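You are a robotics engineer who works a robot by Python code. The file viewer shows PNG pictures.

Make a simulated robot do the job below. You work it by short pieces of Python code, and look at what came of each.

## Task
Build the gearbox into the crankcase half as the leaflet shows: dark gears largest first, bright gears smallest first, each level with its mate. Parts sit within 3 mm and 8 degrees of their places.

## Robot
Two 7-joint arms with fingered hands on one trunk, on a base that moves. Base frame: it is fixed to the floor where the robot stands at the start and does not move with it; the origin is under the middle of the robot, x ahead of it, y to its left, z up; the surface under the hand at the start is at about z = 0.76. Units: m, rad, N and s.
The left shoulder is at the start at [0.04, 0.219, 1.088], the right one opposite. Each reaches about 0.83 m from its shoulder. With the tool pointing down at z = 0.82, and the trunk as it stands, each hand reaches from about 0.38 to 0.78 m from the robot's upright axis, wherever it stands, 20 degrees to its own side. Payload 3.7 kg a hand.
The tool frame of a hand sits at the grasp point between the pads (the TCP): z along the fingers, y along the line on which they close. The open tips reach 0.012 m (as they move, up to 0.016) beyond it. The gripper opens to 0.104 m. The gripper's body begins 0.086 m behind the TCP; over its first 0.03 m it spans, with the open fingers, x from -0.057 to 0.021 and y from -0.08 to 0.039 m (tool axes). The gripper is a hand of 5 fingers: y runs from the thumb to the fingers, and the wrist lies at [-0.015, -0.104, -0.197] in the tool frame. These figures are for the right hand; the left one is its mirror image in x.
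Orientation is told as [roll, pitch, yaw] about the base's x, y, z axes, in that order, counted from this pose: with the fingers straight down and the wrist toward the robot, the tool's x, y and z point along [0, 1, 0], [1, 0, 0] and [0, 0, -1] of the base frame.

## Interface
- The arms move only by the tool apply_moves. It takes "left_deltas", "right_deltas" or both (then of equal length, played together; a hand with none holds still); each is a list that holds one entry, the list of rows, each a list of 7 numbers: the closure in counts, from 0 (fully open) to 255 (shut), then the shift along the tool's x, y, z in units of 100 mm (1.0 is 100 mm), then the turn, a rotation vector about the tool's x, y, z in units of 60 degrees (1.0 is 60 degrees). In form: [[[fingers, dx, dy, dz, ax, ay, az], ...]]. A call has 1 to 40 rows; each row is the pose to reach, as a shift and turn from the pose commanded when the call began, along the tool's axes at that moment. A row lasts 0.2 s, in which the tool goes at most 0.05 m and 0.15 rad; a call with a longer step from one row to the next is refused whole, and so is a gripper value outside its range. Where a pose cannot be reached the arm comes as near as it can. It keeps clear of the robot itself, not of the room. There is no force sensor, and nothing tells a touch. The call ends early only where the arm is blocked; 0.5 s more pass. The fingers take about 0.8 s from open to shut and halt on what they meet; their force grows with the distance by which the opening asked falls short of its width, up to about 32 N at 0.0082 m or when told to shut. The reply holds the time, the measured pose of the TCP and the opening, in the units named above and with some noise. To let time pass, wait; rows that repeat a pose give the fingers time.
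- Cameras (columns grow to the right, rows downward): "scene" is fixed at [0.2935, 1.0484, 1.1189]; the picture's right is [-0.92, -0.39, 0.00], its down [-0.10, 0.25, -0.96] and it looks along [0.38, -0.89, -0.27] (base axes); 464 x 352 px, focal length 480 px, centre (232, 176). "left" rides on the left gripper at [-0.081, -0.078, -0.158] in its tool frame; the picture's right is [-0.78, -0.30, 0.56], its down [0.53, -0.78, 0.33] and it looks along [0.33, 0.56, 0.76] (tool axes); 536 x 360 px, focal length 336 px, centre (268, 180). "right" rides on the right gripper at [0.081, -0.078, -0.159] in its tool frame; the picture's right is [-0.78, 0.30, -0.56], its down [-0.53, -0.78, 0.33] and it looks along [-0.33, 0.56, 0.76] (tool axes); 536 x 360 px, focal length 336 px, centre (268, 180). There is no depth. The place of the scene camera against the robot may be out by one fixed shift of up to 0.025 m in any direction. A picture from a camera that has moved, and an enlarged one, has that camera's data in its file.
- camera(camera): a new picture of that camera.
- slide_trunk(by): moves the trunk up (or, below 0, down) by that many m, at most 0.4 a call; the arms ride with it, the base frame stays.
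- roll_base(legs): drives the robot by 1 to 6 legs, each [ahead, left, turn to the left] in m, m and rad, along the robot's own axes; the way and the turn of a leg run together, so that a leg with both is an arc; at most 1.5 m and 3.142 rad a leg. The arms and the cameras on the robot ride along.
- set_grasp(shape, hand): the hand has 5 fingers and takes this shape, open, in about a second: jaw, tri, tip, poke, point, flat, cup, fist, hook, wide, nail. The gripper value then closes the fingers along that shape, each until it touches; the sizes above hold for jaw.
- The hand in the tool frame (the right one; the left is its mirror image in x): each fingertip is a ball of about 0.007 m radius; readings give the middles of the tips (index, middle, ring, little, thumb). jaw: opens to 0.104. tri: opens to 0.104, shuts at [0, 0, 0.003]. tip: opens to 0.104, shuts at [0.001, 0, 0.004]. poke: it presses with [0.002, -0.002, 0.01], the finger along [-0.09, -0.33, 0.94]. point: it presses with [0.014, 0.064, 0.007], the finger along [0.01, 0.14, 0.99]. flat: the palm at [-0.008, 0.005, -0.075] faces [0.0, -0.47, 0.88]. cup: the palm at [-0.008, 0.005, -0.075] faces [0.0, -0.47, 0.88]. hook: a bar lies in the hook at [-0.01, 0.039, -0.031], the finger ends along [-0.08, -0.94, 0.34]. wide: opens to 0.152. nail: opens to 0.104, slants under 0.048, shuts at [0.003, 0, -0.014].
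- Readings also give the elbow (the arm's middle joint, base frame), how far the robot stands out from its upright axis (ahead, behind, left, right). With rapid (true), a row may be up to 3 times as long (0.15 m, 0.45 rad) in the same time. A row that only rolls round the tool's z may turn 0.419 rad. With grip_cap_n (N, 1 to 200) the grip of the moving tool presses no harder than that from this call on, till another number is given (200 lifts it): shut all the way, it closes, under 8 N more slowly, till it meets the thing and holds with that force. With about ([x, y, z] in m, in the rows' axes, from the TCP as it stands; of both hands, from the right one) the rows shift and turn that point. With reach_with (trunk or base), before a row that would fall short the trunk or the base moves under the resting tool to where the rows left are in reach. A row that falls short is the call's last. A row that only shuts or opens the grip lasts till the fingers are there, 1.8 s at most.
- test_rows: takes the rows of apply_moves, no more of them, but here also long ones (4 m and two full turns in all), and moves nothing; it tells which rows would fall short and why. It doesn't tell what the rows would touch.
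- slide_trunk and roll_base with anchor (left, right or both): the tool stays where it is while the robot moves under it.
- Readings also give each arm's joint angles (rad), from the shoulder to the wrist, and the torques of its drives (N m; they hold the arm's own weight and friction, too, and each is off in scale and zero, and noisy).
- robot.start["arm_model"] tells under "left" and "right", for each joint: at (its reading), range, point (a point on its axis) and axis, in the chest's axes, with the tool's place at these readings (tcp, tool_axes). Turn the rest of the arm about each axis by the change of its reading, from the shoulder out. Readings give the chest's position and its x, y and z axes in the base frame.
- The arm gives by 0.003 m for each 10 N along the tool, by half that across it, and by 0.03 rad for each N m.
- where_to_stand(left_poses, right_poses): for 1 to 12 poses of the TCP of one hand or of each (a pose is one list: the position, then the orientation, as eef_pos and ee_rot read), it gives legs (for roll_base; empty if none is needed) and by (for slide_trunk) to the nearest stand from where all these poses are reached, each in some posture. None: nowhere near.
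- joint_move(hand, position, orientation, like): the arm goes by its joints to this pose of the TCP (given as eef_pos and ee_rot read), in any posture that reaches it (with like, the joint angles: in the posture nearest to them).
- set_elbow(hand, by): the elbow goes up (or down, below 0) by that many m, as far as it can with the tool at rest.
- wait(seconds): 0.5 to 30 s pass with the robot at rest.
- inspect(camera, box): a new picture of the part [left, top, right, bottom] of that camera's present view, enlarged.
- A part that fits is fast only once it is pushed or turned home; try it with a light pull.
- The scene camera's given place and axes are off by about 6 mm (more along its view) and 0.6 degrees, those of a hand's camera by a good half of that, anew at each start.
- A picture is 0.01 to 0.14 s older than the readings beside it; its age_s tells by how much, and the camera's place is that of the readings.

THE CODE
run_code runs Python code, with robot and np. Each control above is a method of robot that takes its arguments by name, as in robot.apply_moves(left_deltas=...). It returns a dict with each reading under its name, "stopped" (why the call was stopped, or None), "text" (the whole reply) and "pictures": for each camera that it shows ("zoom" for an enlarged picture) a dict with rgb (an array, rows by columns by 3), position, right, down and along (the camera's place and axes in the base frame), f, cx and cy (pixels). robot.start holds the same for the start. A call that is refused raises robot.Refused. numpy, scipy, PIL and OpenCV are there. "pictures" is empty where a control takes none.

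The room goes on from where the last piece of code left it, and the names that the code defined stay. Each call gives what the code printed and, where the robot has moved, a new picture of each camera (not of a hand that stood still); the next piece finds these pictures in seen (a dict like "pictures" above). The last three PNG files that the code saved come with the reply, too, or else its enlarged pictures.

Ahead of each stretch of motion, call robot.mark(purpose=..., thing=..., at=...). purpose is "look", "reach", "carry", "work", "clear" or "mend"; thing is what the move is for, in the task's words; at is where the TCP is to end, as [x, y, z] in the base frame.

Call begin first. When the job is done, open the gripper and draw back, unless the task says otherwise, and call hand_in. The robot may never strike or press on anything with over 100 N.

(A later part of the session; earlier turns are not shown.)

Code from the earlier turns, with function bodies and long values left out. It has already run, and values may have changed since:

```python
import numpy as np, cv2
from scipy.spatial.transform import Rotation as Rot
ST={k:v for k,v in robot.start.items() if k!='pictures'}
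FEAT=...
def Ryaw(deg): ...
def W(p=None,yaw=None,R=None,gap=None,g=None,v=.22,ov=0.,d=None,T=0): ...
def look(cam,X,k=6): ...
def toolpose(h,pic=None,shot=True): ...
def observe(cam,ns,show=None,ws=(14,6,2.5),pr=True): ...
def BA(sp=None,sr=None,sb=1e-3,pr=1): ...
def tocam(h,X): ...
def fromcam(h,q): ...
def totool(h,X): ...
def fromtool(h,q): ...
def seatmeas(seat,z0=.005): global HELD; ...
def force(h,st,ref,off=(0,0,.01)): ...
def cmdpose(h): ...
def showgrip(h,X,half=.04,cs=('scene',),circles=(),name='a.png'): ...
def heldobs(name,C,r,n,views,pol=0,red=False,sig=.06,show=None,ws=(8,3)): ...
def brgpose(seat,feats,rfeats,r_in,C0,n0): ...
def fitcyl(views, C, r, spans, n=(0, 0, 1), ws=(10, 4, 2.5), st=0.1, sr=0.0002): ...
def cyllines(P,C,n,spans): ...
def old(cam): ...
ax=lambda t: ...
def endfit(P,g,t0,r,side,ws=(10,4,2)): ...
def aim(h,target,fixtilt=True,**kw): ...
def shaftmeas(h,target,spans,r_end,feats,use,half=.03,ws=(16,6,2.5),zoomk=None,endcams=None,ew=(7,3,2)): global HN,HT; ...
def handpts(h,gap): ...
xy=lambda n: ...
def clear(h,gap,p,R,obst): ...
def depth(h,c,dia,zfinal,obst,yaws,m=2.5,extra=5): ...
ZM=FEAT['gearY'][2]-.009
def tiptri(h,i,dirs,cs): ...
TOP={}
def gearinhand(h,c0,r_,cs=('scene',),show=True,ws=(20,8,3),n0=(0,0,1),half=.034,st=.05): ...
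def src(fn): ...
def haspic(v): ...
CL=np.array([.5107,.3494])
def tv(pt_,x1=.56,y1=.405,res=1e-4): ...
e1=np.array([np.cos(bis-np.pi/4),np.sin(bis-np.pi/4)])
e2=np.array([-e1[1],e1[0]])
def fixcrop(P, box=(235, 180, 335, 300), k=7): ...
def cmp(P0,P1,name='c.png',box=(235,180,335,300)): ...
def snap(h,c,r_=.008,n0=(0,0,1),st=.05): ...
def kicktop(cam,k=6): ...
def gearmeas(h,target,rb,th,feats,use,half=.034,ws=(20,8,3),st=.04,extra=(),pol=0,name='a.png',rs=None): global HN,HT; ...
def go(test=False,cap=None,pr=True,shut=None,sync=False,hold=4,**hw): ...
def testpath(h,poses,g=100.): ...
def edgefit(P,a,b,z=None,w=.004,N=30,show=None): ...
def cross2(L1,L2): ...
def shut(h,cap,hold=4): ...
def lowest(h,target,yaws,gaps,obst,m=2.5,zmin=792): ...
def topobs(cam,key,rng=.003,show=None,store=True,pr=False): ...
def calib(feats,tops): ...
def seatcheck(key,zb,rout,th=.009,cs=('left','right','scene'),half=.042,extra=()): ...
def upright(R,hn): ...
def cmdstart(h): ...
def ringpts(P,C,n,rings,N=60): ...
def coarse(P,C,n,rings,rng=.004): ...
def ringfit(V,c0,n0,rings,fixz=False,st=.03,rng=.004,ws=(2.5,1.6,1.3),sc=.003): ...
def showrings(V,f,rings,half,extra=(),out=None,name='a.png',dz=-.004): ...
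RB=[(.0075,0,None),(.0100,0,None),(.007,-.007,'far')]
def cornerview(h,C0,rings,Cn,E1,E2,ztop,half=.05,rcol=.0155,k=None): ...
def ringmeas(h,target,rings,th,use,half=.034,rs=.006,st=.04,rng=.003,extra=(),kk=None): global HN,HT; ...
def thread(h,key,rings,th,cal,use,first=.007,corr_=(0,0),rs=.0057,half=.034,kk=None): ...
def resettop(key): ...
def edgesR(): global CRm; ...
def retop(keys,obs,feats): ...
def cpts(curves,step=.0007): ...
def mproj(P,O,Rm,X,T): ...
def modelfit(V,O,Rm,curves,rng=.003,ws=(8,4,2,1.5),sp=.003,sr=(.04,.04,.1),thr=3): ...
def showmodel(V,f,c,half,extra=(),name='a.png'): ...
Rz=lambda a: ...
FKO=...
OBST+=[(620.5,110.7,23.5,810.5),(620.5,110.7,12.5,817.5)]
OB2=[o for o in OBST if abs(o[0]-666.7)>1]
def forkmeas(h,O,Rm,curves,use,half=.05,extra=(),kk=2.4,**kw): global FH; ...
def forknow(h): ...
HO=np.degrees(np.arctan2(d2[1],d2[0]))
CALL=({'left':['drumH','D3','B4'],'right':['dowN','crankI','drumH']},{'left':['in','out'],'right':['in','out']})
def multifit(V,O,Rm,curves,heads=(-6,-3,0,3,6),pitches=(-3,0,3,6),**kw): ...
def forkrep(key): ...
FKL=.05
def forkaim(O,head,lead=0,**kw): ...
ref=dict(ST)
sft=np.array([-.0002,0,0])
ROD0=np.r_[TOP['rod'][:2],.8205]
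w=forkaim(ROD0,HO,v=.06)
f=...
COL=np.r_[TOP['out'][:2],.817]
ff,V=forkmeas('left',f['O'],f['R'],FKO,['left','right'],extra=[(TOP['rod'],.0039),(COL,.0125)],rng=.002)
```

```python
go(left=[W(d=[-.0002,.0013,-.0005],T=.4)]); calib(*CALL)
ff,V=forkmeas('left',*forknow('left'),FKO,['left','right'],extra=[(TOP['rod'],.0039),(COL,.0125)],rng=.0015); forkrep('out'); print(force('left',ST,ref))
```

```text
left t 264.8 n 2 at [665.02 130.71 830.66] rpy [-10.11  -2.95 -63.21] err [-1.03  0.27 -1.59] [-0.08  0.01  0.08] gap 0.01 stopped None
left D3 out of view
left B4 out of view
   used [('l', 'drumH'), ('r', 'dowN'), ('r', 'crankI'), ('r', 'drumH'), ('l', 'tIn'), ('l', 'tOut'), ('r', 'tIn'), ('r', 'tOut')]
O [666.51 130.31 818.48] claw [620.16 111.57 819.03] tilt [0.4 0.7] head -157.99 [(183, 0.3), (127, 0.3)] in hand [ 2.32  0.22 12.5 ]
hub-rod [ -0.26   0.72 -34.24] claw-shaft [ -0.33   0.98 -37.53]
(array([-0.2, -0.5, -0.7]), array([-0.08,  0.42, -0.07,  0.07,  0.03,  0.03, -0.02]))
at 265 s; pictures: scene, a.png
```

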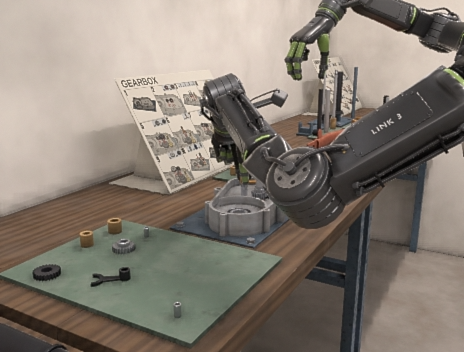

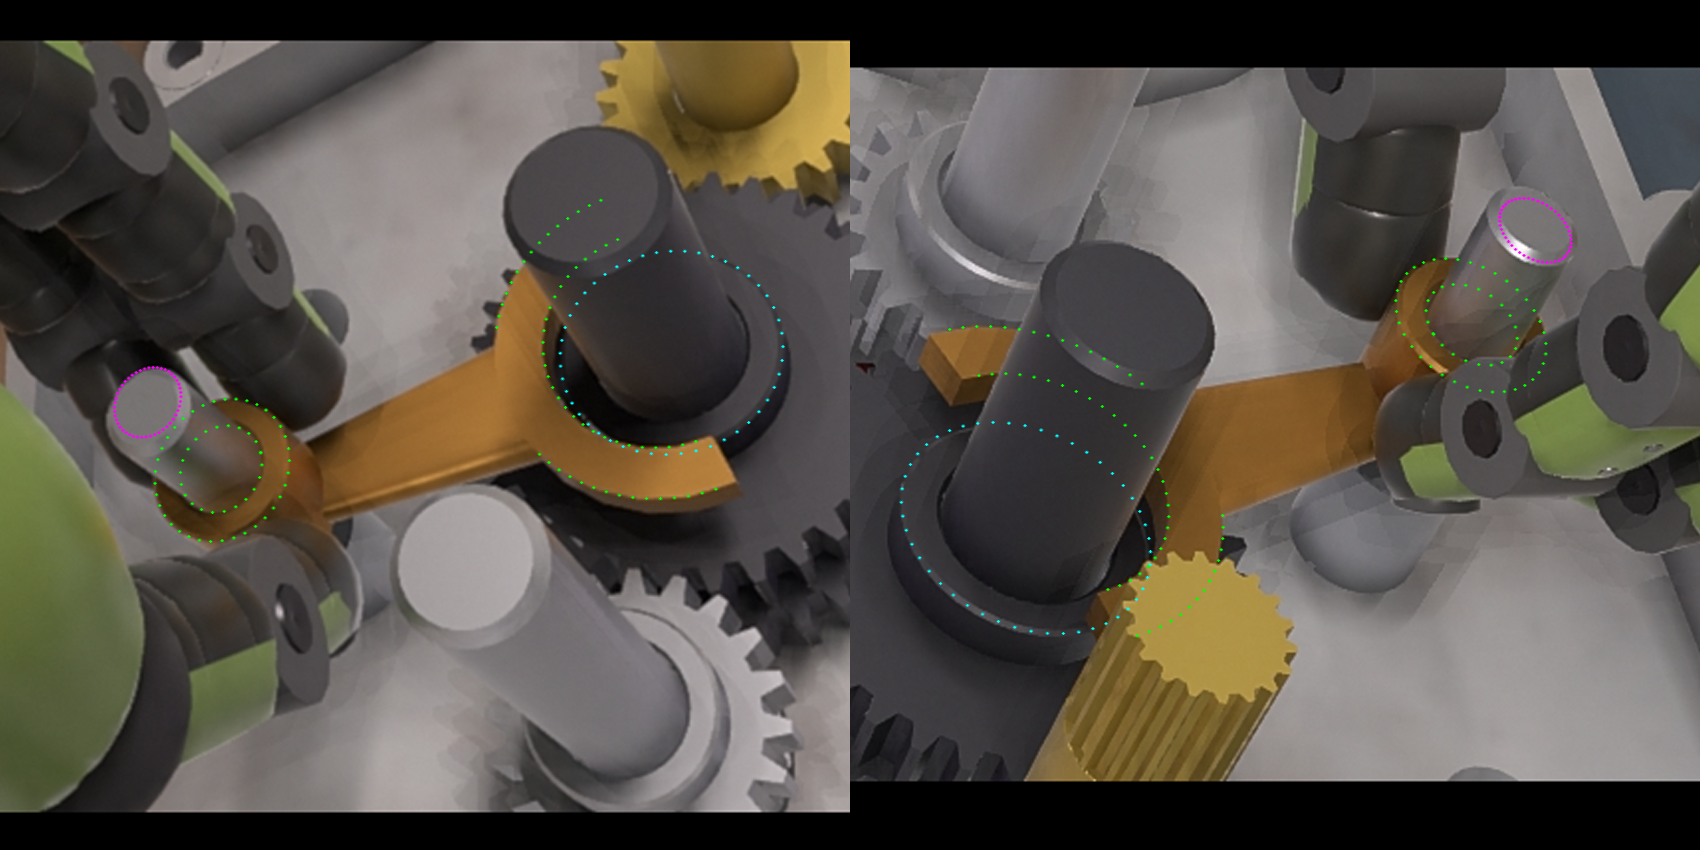

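```python
ff0=ff; O_,R_=ff['O'],ff['R']
go(left=[forkaim(O_+[.0001,-.0003,-.0003],ff['head']+.45,T=.4),forkaim(np.r_[O_[:2]+[.0001,-.0004],.8110],ff['head']+.45,T=.8,ov=.3)]); calib(*CALL)
f=multifit([look('left',forknow('left')[0]+forknow('left')[1]@[.022,0,.006],2.4)],*forknow('left'),FKO,heads=(0,),pitches=(0,-3))
ff,V=forkmeas('left',f['O'],f['R'],FKO,['left','right'],extra=[(TOP['rod'],.0039),(COL,.0125)],rng=.002); forkrep('out'); print(force('left',ST,ref))
```

```text
left t 266.1 n 6 at [664.77 130.54 825.02] rpy [ -9.48  -2.34 -62.9 ] err [-1.27  0.05  1.33] [ 0.14  0.13 -0.1 ] gap 0.01 stopped None
left D3 out of view
left B4 out of view
   used [('l', 'drumH'), ('r', 'dowN'), ('r', 'crankI'), ('r', 'drumH'), ('l', 'tIn'), ('l', 'tOut'), ('r', 'tIn'), ('r', 'tOut')]
O [666.69 130.46 811.65] claw [620.38 111.63 811.18] tilt [-0.55 -0.09] head -157.88 [(182, 0.27), (113, 0.42)] in hand [ 2.6   0.42 12.58]
hub-rod [ -0.08   0.87 -41.06] claw-shaft [ -0.11   1.03 -45.37]
(array([-0.1, -0.3, -1. ]), array([ 0.67, -0.44, -0.25,  0.02, -0.06, -0.04,  0.05]))
at 266 s; pictures: scene, left, a.png
```

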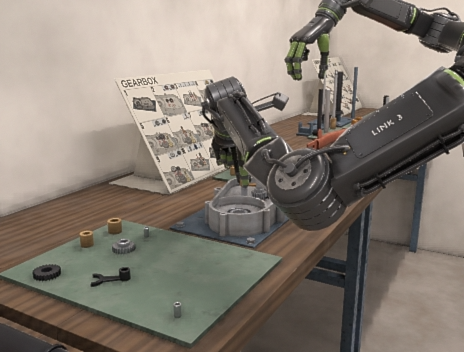

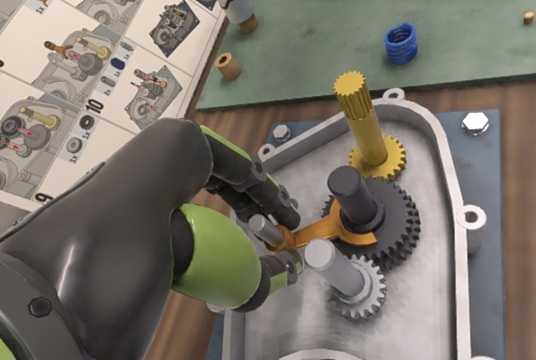

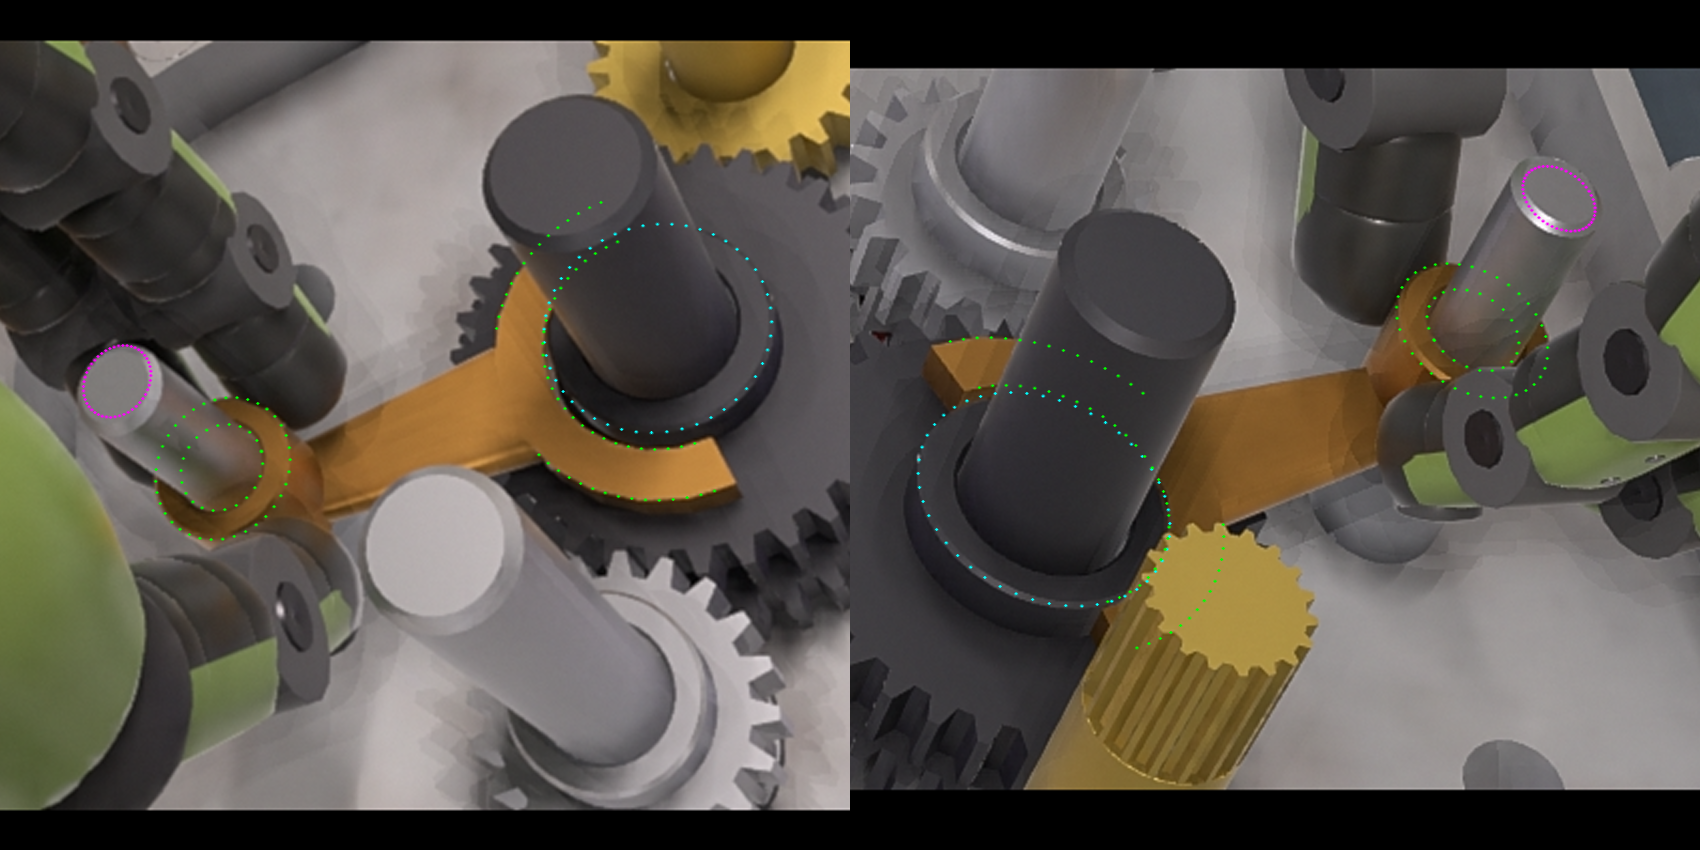

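```python
p,R=toolpose('left')
robot.mark(purpose='clear',thing='orange fork',at=[float(p[0]),float(p[1]),.89])
go(left=[W(gap=.026,T=.5),W(d=[0,0,.066],v=.13)])
calib({'left':['drumH'],'right':['dowN','dowF','crankI','drumH']},{'left':['in','out','rod'],'right':['in','out','rod']}); resettop('rod'); BA(pr=0); print(FEAT['tRod'])
ff,V=forkmeas('left',np.r_[TOP['rod'][:2],.811],Rz(HO),FKO,['left','right'],extra=[(COL,.0125)],rng=.0015,kk=3.2); forkrep('out'); FO_final=ff
```

```text
left t 268.7 n 7 at [664.44 130.38 891.27] rpy [ -9.5   -2.39 -62.83] err [-1.38 -0.7   0.81] [-0.04 -0.02  0.09] gap 0.027 stopped None
   used [('l', 'drumH'), ('r', 'dowN'), ('r', 'crankI'), ('r', 'drumH'), ('l', 'tIn'), ('l', 'tOut'), ('l', 'tRod'), ('r', 'tIn'), ('r', 'tOut'), ('r', 'tRod')]
[0.667  0.1301 0.853  0.0039]
O [666.85 130.11 810.59] claw [620.42 111.54 810.83] tilt [-0.06  0.9 ] head -158.21 [(166, 0.29), (135, 0.32)] in hand [14.94 -1.25 78.64]
hub-rod [  0.08   0.52 -42.12] claw-shaft [ -0.06   0.95 -45.72]
at 269 s; pictures: scene, left, a.png
```

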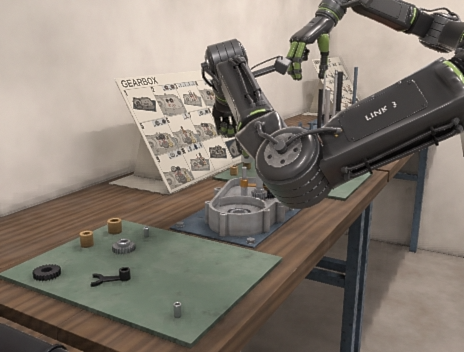

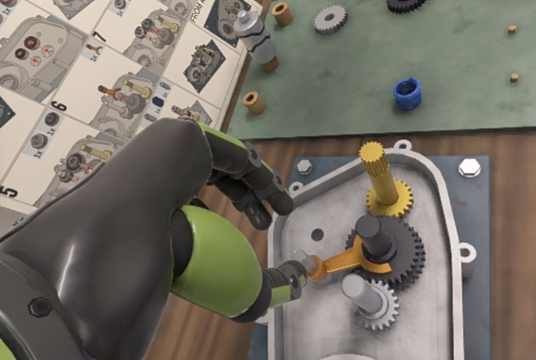

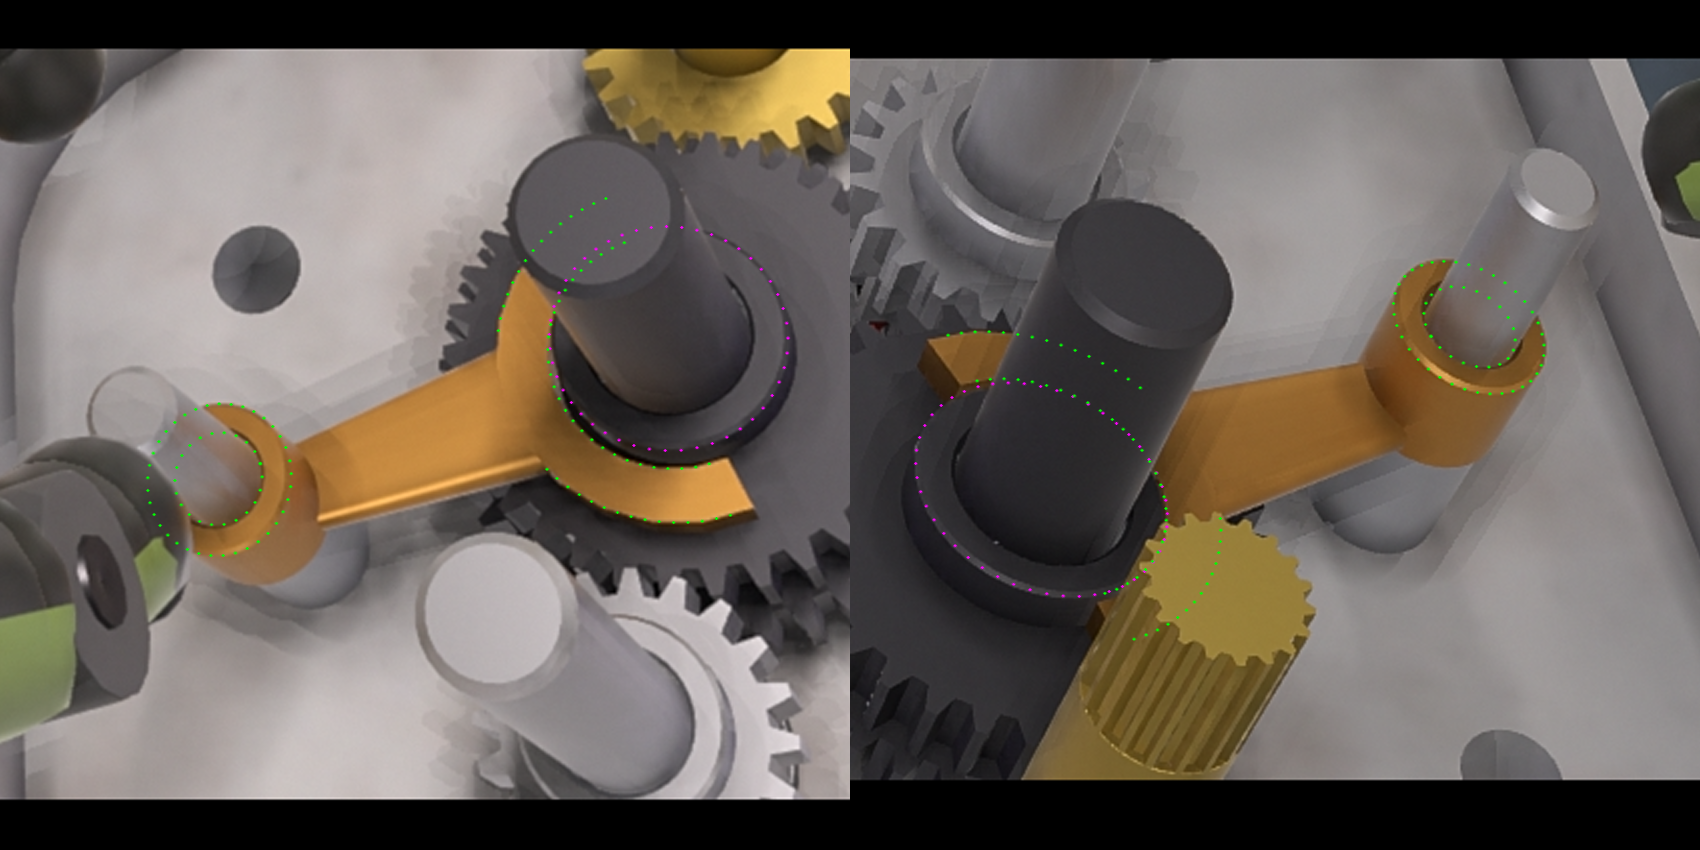

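```python
OBST+=[(666.9,130,8.4,826.6),(650,123,7,815.5),(620.5,111,18.7,815.5)]
B3=FEAT['B3'][:3].copy(); Rg=Ryaw(-61); pt=np.r_[B3[:2],.7838]; p,R=toolpose('left')
wl=[W([.72,.30,.90],R=Rg,v=.25),W(np.r_[pt[:2],.835],gap=.046,ov=.6,v=.2),W(pt,v=.1,ov=.3)]
pl=go(left=wl,test=True,sync=True); print(np.round([q[0]*1000 for q in pl['left'][1]]).tolist())
print([round(clear('left',(1-q[2]/255)*104,q[0]*1000,q[1],OBST+[(829,370,12.5,792),(836,439.5,12.5,792),(763.4,364.6,5,787),(704,515,8.5,785)])) for q in pl['left'][1]])
robot.mark(purpose='reach',thing='middle bright gear',at=[float(x) for x in pt])
go(left=wl,sync=True)
observe('left',['dowel1'],ws=(24,10,3)); BA(pr=0)
c0=np.r_[B3[:2],.785]; V=[look('left',c0,4),look('scene',c0,6)]; f=ringfit(V[:1],c0,(0,0,1),RB,fixz=True,st=.003); print(f,totool('left',f['C'])*1000,toolpose('left')[0]*1000); showrings(V,f,RB,.035)
```

```text
16 rows every row is in reach
[[667.0, 139.0, 891.0], [673.0, 158.0, 892.0], [682.0, 184.0, 894.0], [693.0, 217.0, 894.0], [707.0, 259.0, 890.0], [722.0, 303.0, 883.0], [736.0, 343.0, 873.0], [747.0, 374.0, 863.0], [755.0, 395.0, 852.0], [762.0, 413.0, 843.0], [766.0, 425.0, 834.0], [768.0, 429.0, 823.0], [768.0, 429.0, 810.0], [768.0, 429.0, 798.0], [768.0, 429.0, 788.0], [768.0, 429.0, 784.0]]
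[22, 31, 43, 69, 73, 79, 81, 65, 54, 47, 44, 37, 29, 24, 20, 19]
left t 272.2 n 16 at [770.29 427.91 783.37] rpy [  0.06   0.03 -60.9 ] err [ 2.37 -0.65 -0.43] [ 0.06 -0.04  0.1 ] gap 0.045 stopped None
left dowel1 BAD [ 0.96 -0.89] dr 0.26 med 0.83 [74]
{'C': array([0.7692, 0.4282, 0.785 ]), 'n': array([ 0.0024, -0.0009,  1.    ]), 'tilt': array([ 0.1366, -0.0524]), 'med': [(89, 0.35), (90, 0.26), (39, 0.18)]} [-0.8075 -0.7469 -1.6276] [770.2879 427.9087 783.3729]
at 272 s; pictures: scene, left, a.png
```

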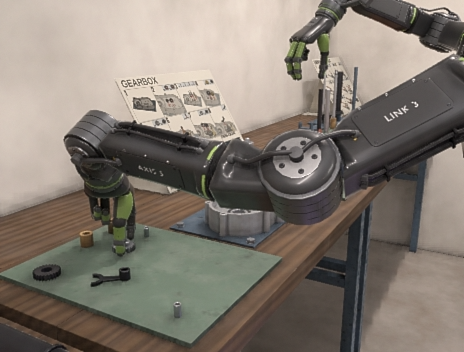

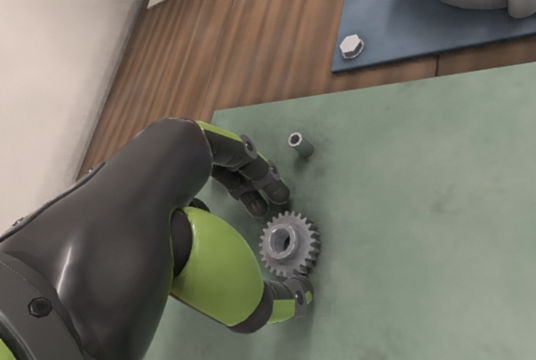

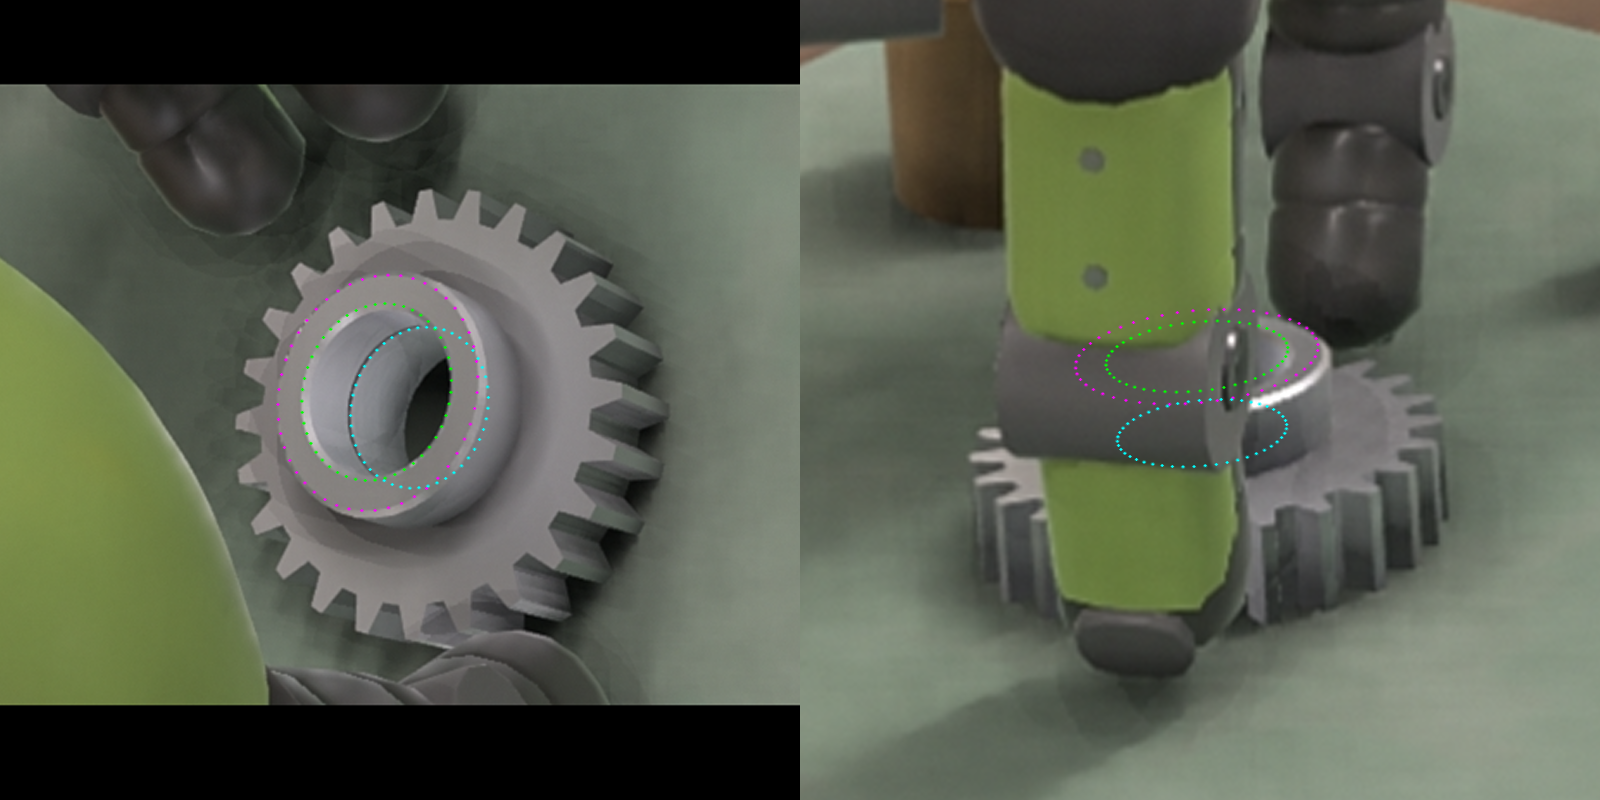

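```python
pt=np.r_[f['C'][:2]-(Rg@np.array([.0003,-.0008,0]))[:2],.7798]
go(left=[W(pt,R=Rg,gap=.041,T=.4)],shut='left',cap=3,hold=3)
V=[look('left',f['C'],4)]; f=ringfit(V,f['C'],(0,0,1),RB,fixz=True,st=.003); HG=totool('left',f['C']); print(f,HG*1000)
def edgesL():
    Pz=look('left',[.53,.37,ZM],1.6)
    L1=edgefit(Pz,CL+e1*.042,CL+e1*.052,w=.004,N=12); L2=edgefit(Pz,CL+e2*.062,CL+e2*.05,w=.004,N=12)
    C_=cross2((L1[0],e1),(L2[0],e2)); print('corner seen at',np.round(C_*1000,1)); return C_
if np.abs(HG[:2]).max()<.003 and -.0065<HG[2]<-.003:
    HG[2]=0; gt=CL+.0088*(e1+e2); pt=np.r_[gt-(Rg@HG)[:2],.7798]
    robot.mark(purpose='carry',thing='middle bright gear',at=[float(x) for x in pt])
    go(left=[W(pt,R=Rg,v=.17)],sync=True)
    observe('left',['crankI','dowN'],pr=False,ws=(20,8,3)); BA(pr=0); edgesL()
    gc,Pg=cornerview('left',fromtool('left',HG),RB,CL,e1,e2,.785,rcol=.0169)
```

```text
left t 274.2 n 2 at [766.91 428.3  781.19] rpy [  0.14   0.03 -60.85] err [-2.43  0.97  1.39] [ 0.09 -0.11  0.15] gap 0.0291 stopped None
{'C': array([0.768 , 0.4289, 0.785 ]), 'n': array([-0.0001, -0.0011,  1.    ]), 'tilt': array([-0.0071, -0.0629]), 'med': [(93, 0.49), (90, 0.25), (39, 0.21)]} [ 1.2799 -0.033  -3.8026]
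left t 277.0 n 12 at [520.13 356.99 779.64] rpy [  0.12  -0.46 -61.37] err [ 0.87  0.41 -0.16] [-0.35 -0.33 -0.37] gap 0.0305 stopped None
  edge off -0.30 slope 0.81 deg med 0.03 n 12
  edge off -0.00 slope -0.00 deg med 0.05 n 12
corner seen at [510.7 349.1]
gear [521.07 357.27 785.  ] [(85, 0.26), (88, 0.25), (34, 0.15)] tilt [-0.  -0.3] inside [9.5 8.9] in hand [ 0.61  0.16 -5.13] tips inside [[13.7, -11.9], [28.9, -2.8], [-5.1, 27.2]]
at 277 s; pictures: scene, left, a.png
```

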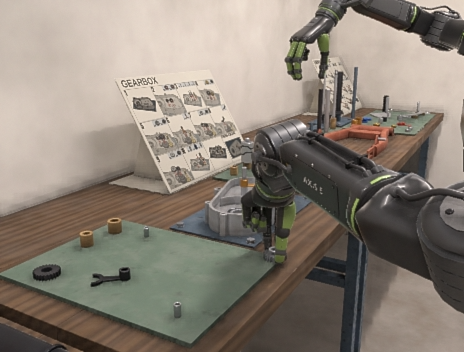

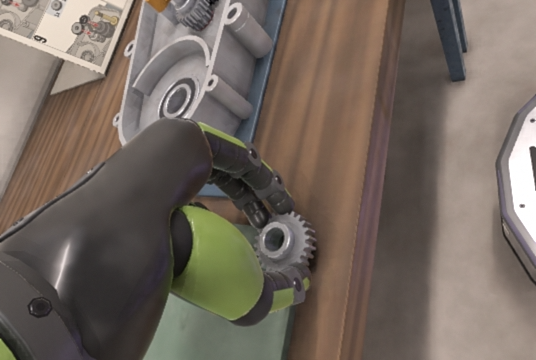

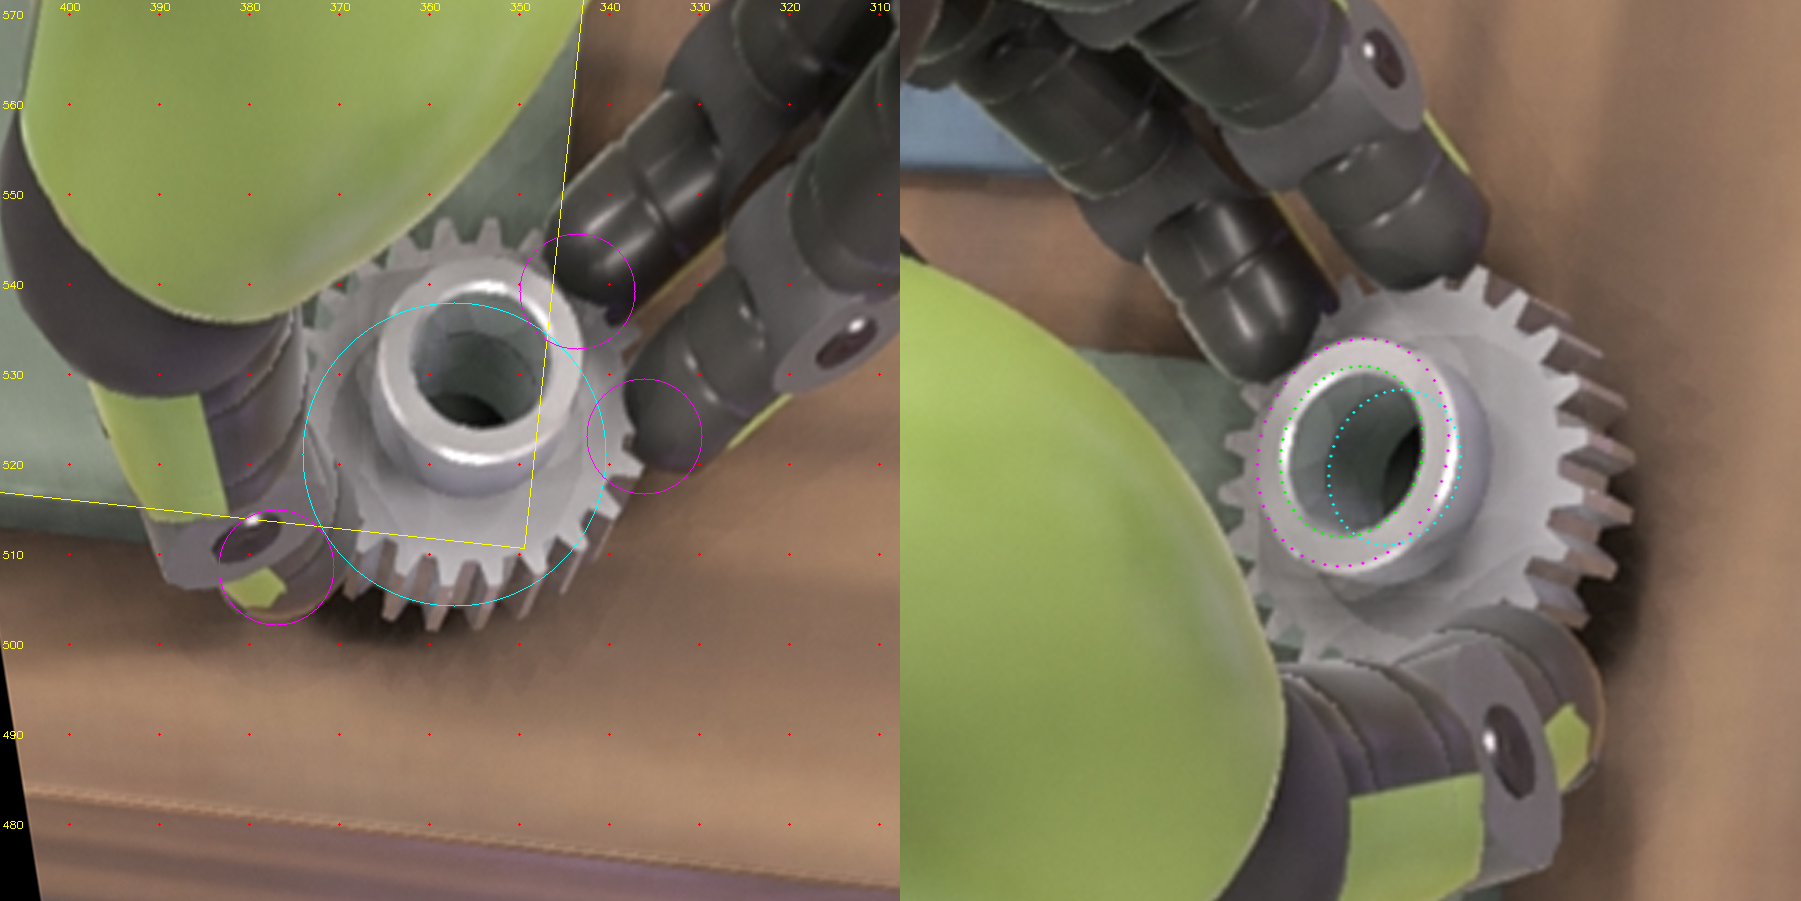

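```python
p,R=toolpose('left'); d=np.r_[-.0015*e1-.0026*e2,0]
robot.mark(purpose='reach',thing='middle bright gear',at=[float(p[0]+d[0]),float(p[1]+d[1]),.777])
go(left=[W(d=d,T=.4),W(gap=.039,T=.4),W(d=[0,0,-.0036],T=.4,ov=.3)])
observe('left',['crankI','dowN'],pr=False,ws=(20,8,3)); BA(pr=0); edgesL()
gc,Pg=cornerview('left',gc+d,RB,CL,e1,e2,.785,rcol=.0169)
```

```text
left t 279.0 n 6 at [517.28 353.6  776.64] rpy [ -0.15  -0.51 -61.32] err [-1.44 -1.06  0.37] [-0.17  0.21  0.04] gap 0.0389 stopped None
  edge off -0.37 slope 3.04 deg med 0.03 n 12
  edge off -0.45 slope -0.09 deg med 0.04 n 12
corner seen at [510.2 349.1]
gear [518.36 354.95 785.  ] [(81, 0.26), (91, 0.26), (34, 0.17)] tilt [ 0.1 -0.2] inside [7.  6.3] in hand [ 0.78 -0.07 -9.15] tips inside [[12.9, -21.3], [29.6, -11.6], [-8.6, 27.1]]
at 279 s; pictures: scene, left, a.png
```

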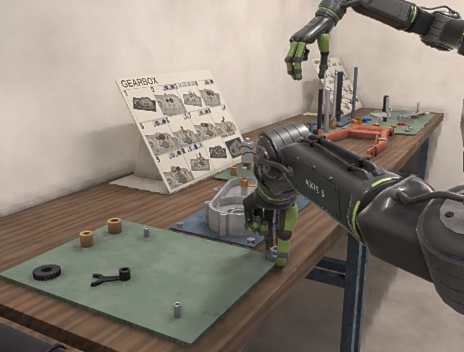

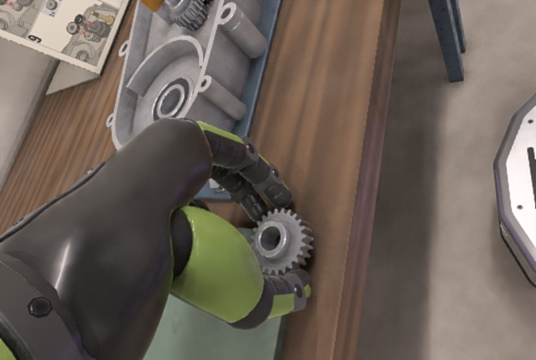

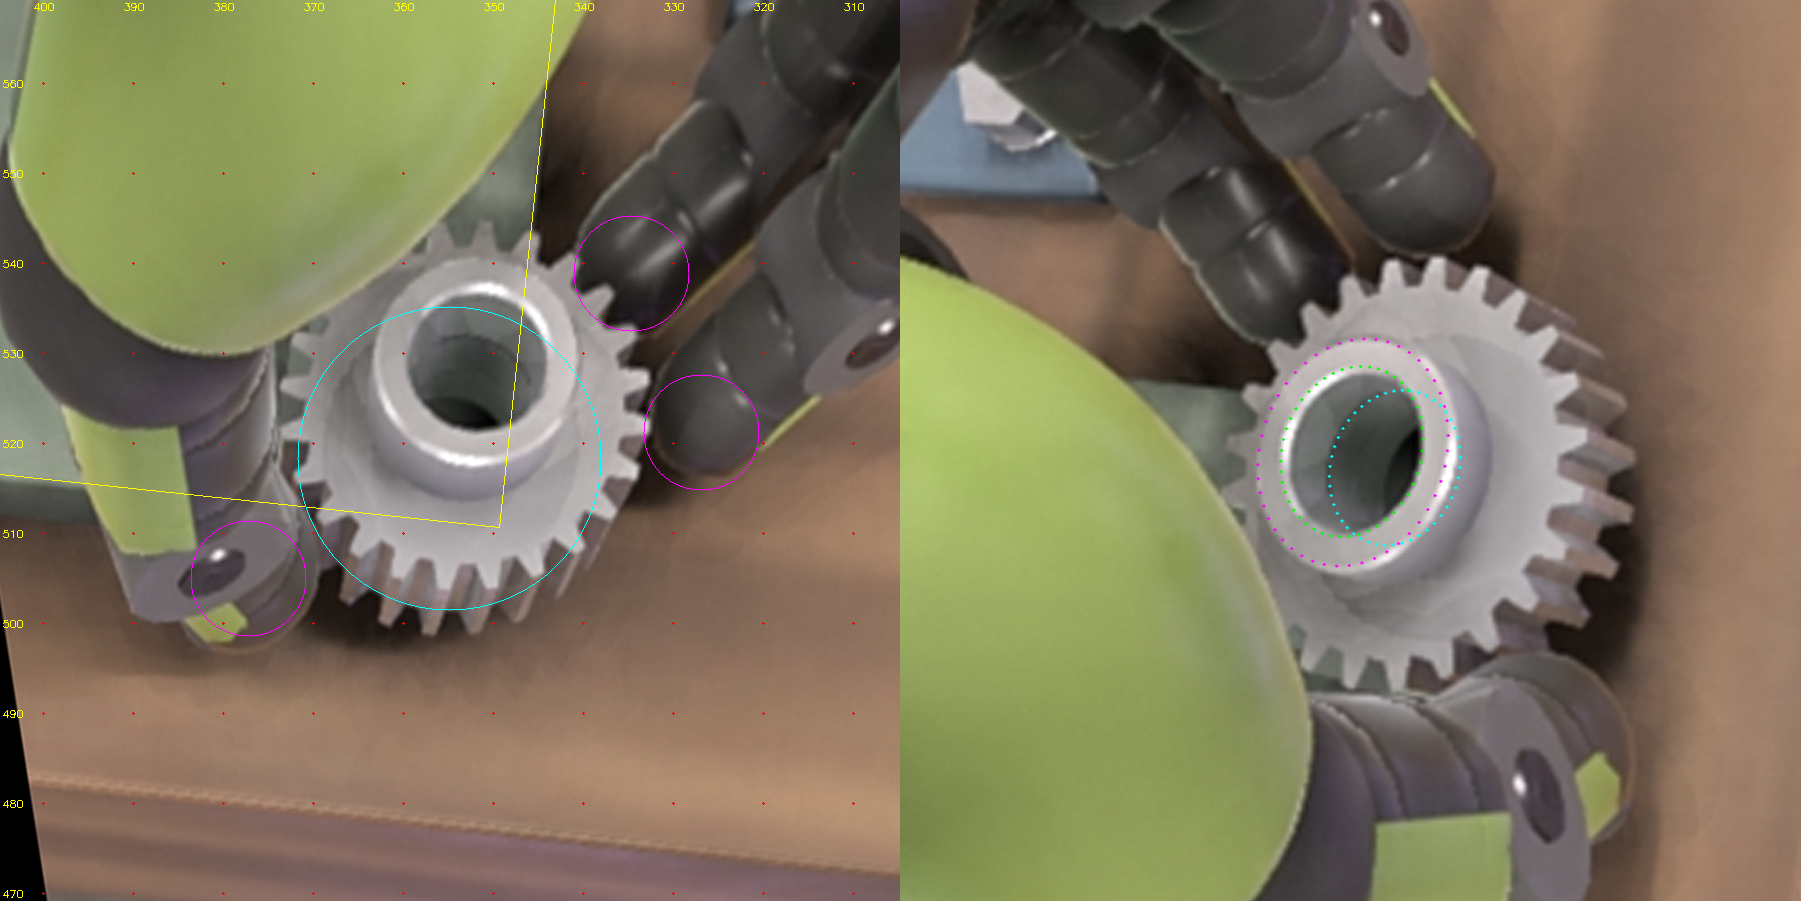

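```python
shut('left',9,4)
V=[look('left',gc,4)]; f=ringfit(V,gc,(0,0,1),RB,st=.02); print(f, 'in hand',totool('left',f['C'])*1000,(np.array(ST['left_fingertips'])[[0,1,4]]*1000).round(1).tolist())
HT=totool('left',f['C']-f['n']*.016); HN=toolpose('left')[1].T@f['n']
lowest('left',TOP['in'],range(-90,51,10),(29,37),OBST,zmin=815)
V=showgrip('left',f['C'],.04,cs=(),circles=[(f['C'],.0075,f['n'])])
observe('right',['dowN','dowF','crankI','drumH'],ws=(20,8,3),pr=False)
for k in('in','out','rod'): topobs('right',k,pr=True)
BA(pr=0); print(FEAT['tIn'])
```

```text
t 281.4 gap 0.0291 None
{'C': array([0.518 , 0.3524, 0.7867]), 'n': array([ 0.0092, -0.0135,  0.9999]), 'tilt': array([ 0.5266, -0.7725]), 'med': [(93, 0.24), (89, 0.24), (34, 0.11)]} in hand [ 0.5225  0.8931 -9.7958] [[-9.1, 21.6, 4.6], [8.9, 21.0, 3.9], [0.4, -22.5, 3.0]]
left -90:861 -80:862 -70:862 -60:860 -50:842 -40:845 -30:842 -20:839 -10:842 0:838 10:815 20:815 30:816 40:821 50:824
right in shift mm [-0.16  0.57] q 2.56
right out shift mm [-0.11  0.53] q 2.92
right rod shift mm [-0.23  0.53] q 3.08
[0.6249 0.1507 0.8708 0.0057]
at 281 s; pictures: scene, left, a.png
```

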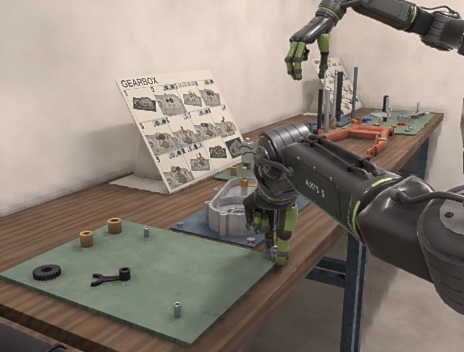

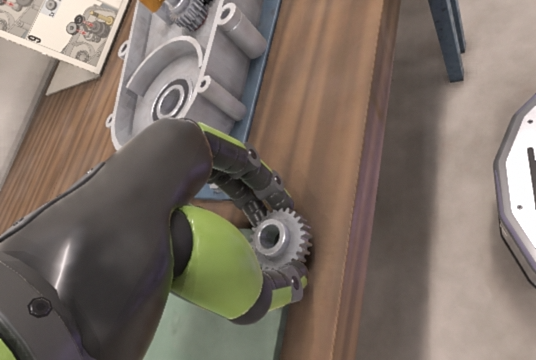

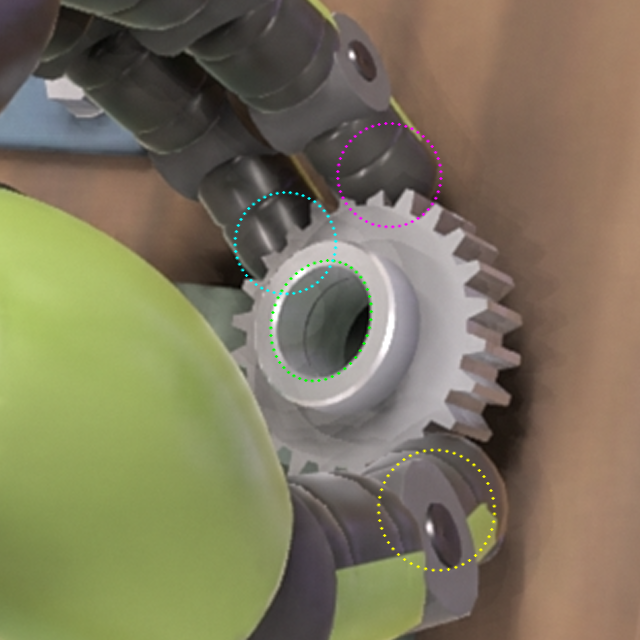

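```python
TOP['in']=FEAT['tIn'][:3].copy()
Rp=upright(Ryaw(18),HN); pt=TOP['in']+[0,0,.008]-Rp@HT; p,R=toolpose('left')
wl=[W(d=[.002,.001,.02],T=.5),W(np.r_[.57,.28,.895],v=.15,ov=.5,R=Ryaw(-25)),W(np.r_[pt[:2],.902],R=Rp,ov=.5,v=.2),W(pt,v=.07,ov=.2,T=.5)]
pl=go(left=wl,test=True,sync=True); print(np.round([q[0]*1000 for q in pl['left'][1]]).tolist()); cl=[round(clear('left',30,q[0]*1000,q[1],OBST)) for q in pl['left'][1]]; print(cl)
if min(cl)>8:
    robot.mark(purpose='carry',thing='middle bright gear',at=[float(x) for x in pt])
    go(left=wl,sync=True)
    CALL2=({'left':['dowF','crankI','dowN'],'right':['dowN','crankI','drumH','dowF']},{'left':['out','rod'],'right':['out','rod']})
    calib(*CALL2)
    f,V=ringmeas('left',TOP['in'],RB,.016,['left','right'],rs=.0057)
```

```text
20 rows every row is in reach
[[518.0, 355.0, 781.0], [520.0, 355.0, 790.0], [523.0, 351.0, 802.0], [528.0, 343.0, 812.0], [535.0, 333.0, 825.0], [543.0, 321.0, 841.0], [551.0, 308.0, 856.0], [561.0, 290.0, 871.0], [572.0, 270.0, 884.0], [582.0, 249.0, 894.0], [591.0, 230.0, 898.0], [598.0, 213.0, 899.0], [605.0, 195.0, 900.0], [612.0, 179.0, 900.0], [618.0, 166.0, 901.0], [622.0, 156.0, 902.0], [624.0, 151.0, 902.0], [624.0, 150.0, 897.0], [624.0, 150.0, 889.0], [624.0, 150.0, 885.0]]
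[89, 91, 90, 86, 80, 74, 68, 65, 68, 76, 59, 45, 33, 26, 23, 24, 24, 19, 14, 11]
left t 286.4 n 20 at [627.35 149.67 886.29] rpy [-0.14 -1.18 18.11] err [ 2.89 -0.34  1.31] [-0.22  0.03  0.11] gap 0.0274 stopped None
   used [('l', 'dowF'), ('l', 'dowN'), ('r', 'dowN'), ('r', 'drumH'), ('l', 'tOut'), ('l', 'tRod'), ('r', 'tOut'), ('r', 'tRod')]
underside-target [ 2.72 -1.06  7.83] tilt [-0.52  0.69] [(75, 0.28), (94, 0.26), (39, 0.13), (87, 0.25), (85, 0.23), (40, 0.12)] in hand [0.53 0.69 6.96] was [0.51 0.54 6.2 ]
at 286 s; pictures: scene, left, a.png
```

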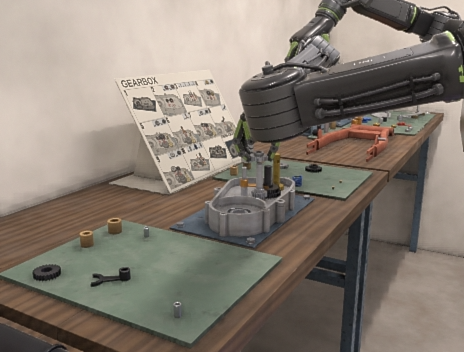

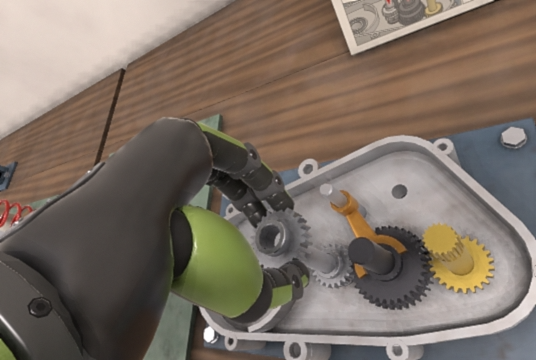

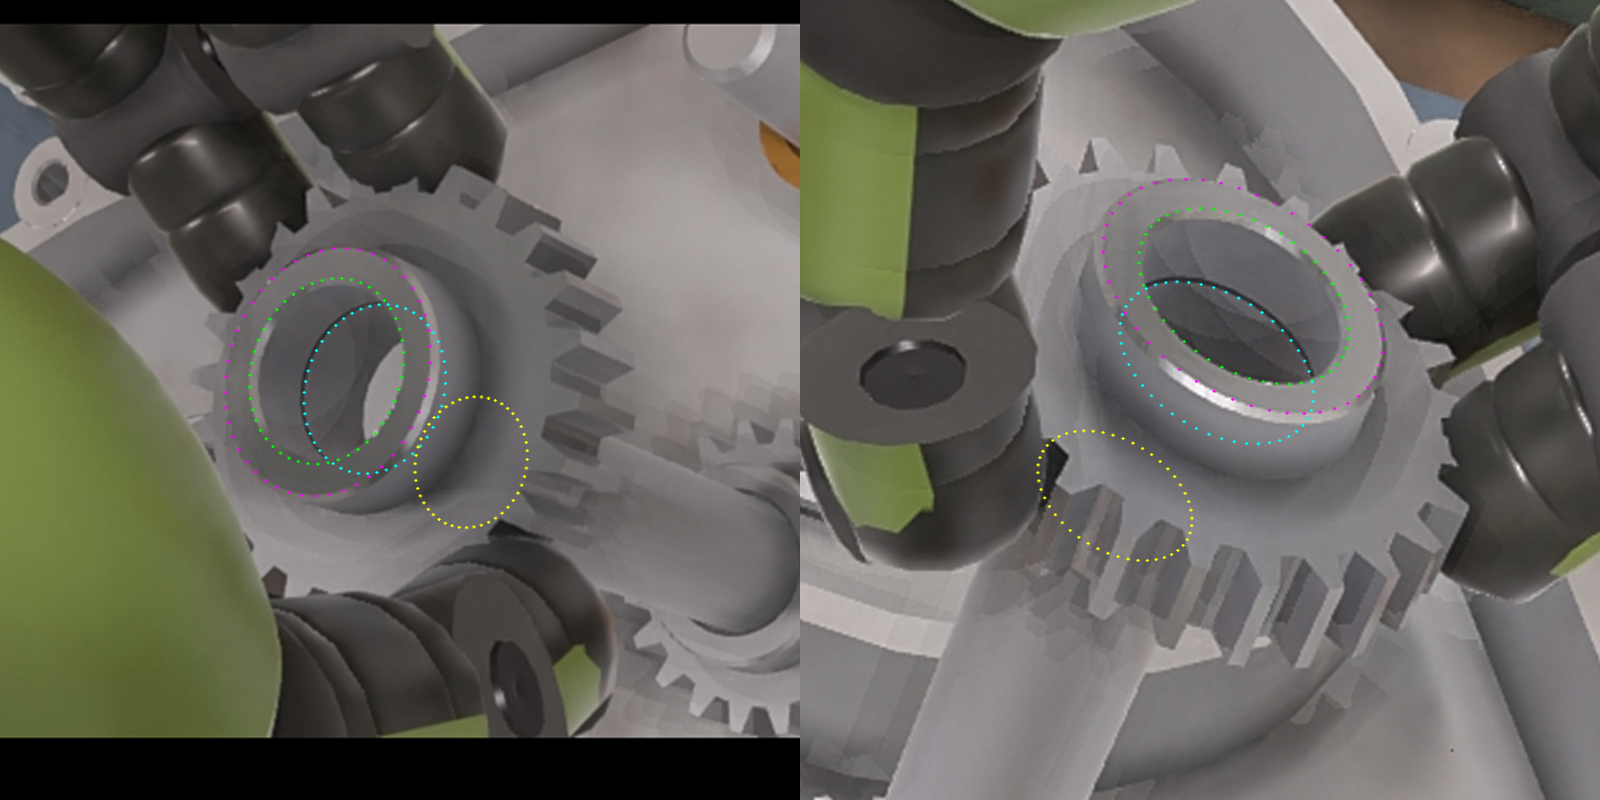

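```python
w=aim('left',TOP['in']+[0,0,.003],T=.5)
go(left=[w]); calib(*CALL2)
f,V=ringmeas('left',TOP['in'],RB,.016,['left','right','scene'],rs=.0057,half=.03); b=f['C']-f['n']*.016-TOP['in']
```

```text
left t 287.4 n 3 at [624.81 151.3  880.98] rpy [ 1.02 -1.13 18.05] err [0.44 1.42 0.24] [ 0.41 -0.13 -0.04] gap 0.0277 stopped None
   used [('l', 'dowF'), ('l', 'dowN'), ('r', 'dowN'), ('r', 'drumH'), ('l', 'tOut'), ('l', 'tRod'), ('r', 'tOut'), ('r', 'tRod')]
underside-target [-0.38  0.84  2.49] tilt [-0.09 -0.33] [(79, 0.28), (96, 0.4), (37, 0.17), (90, 0.32), (84, 0.19), (37, 0.13), (77, 0.28), (85, 0.3), (4, 0.62)] in hand [0.83 0.81 7.25] was [0.53 0.69 6.96]
at 287 s; pictures: scene, left, a.png
```

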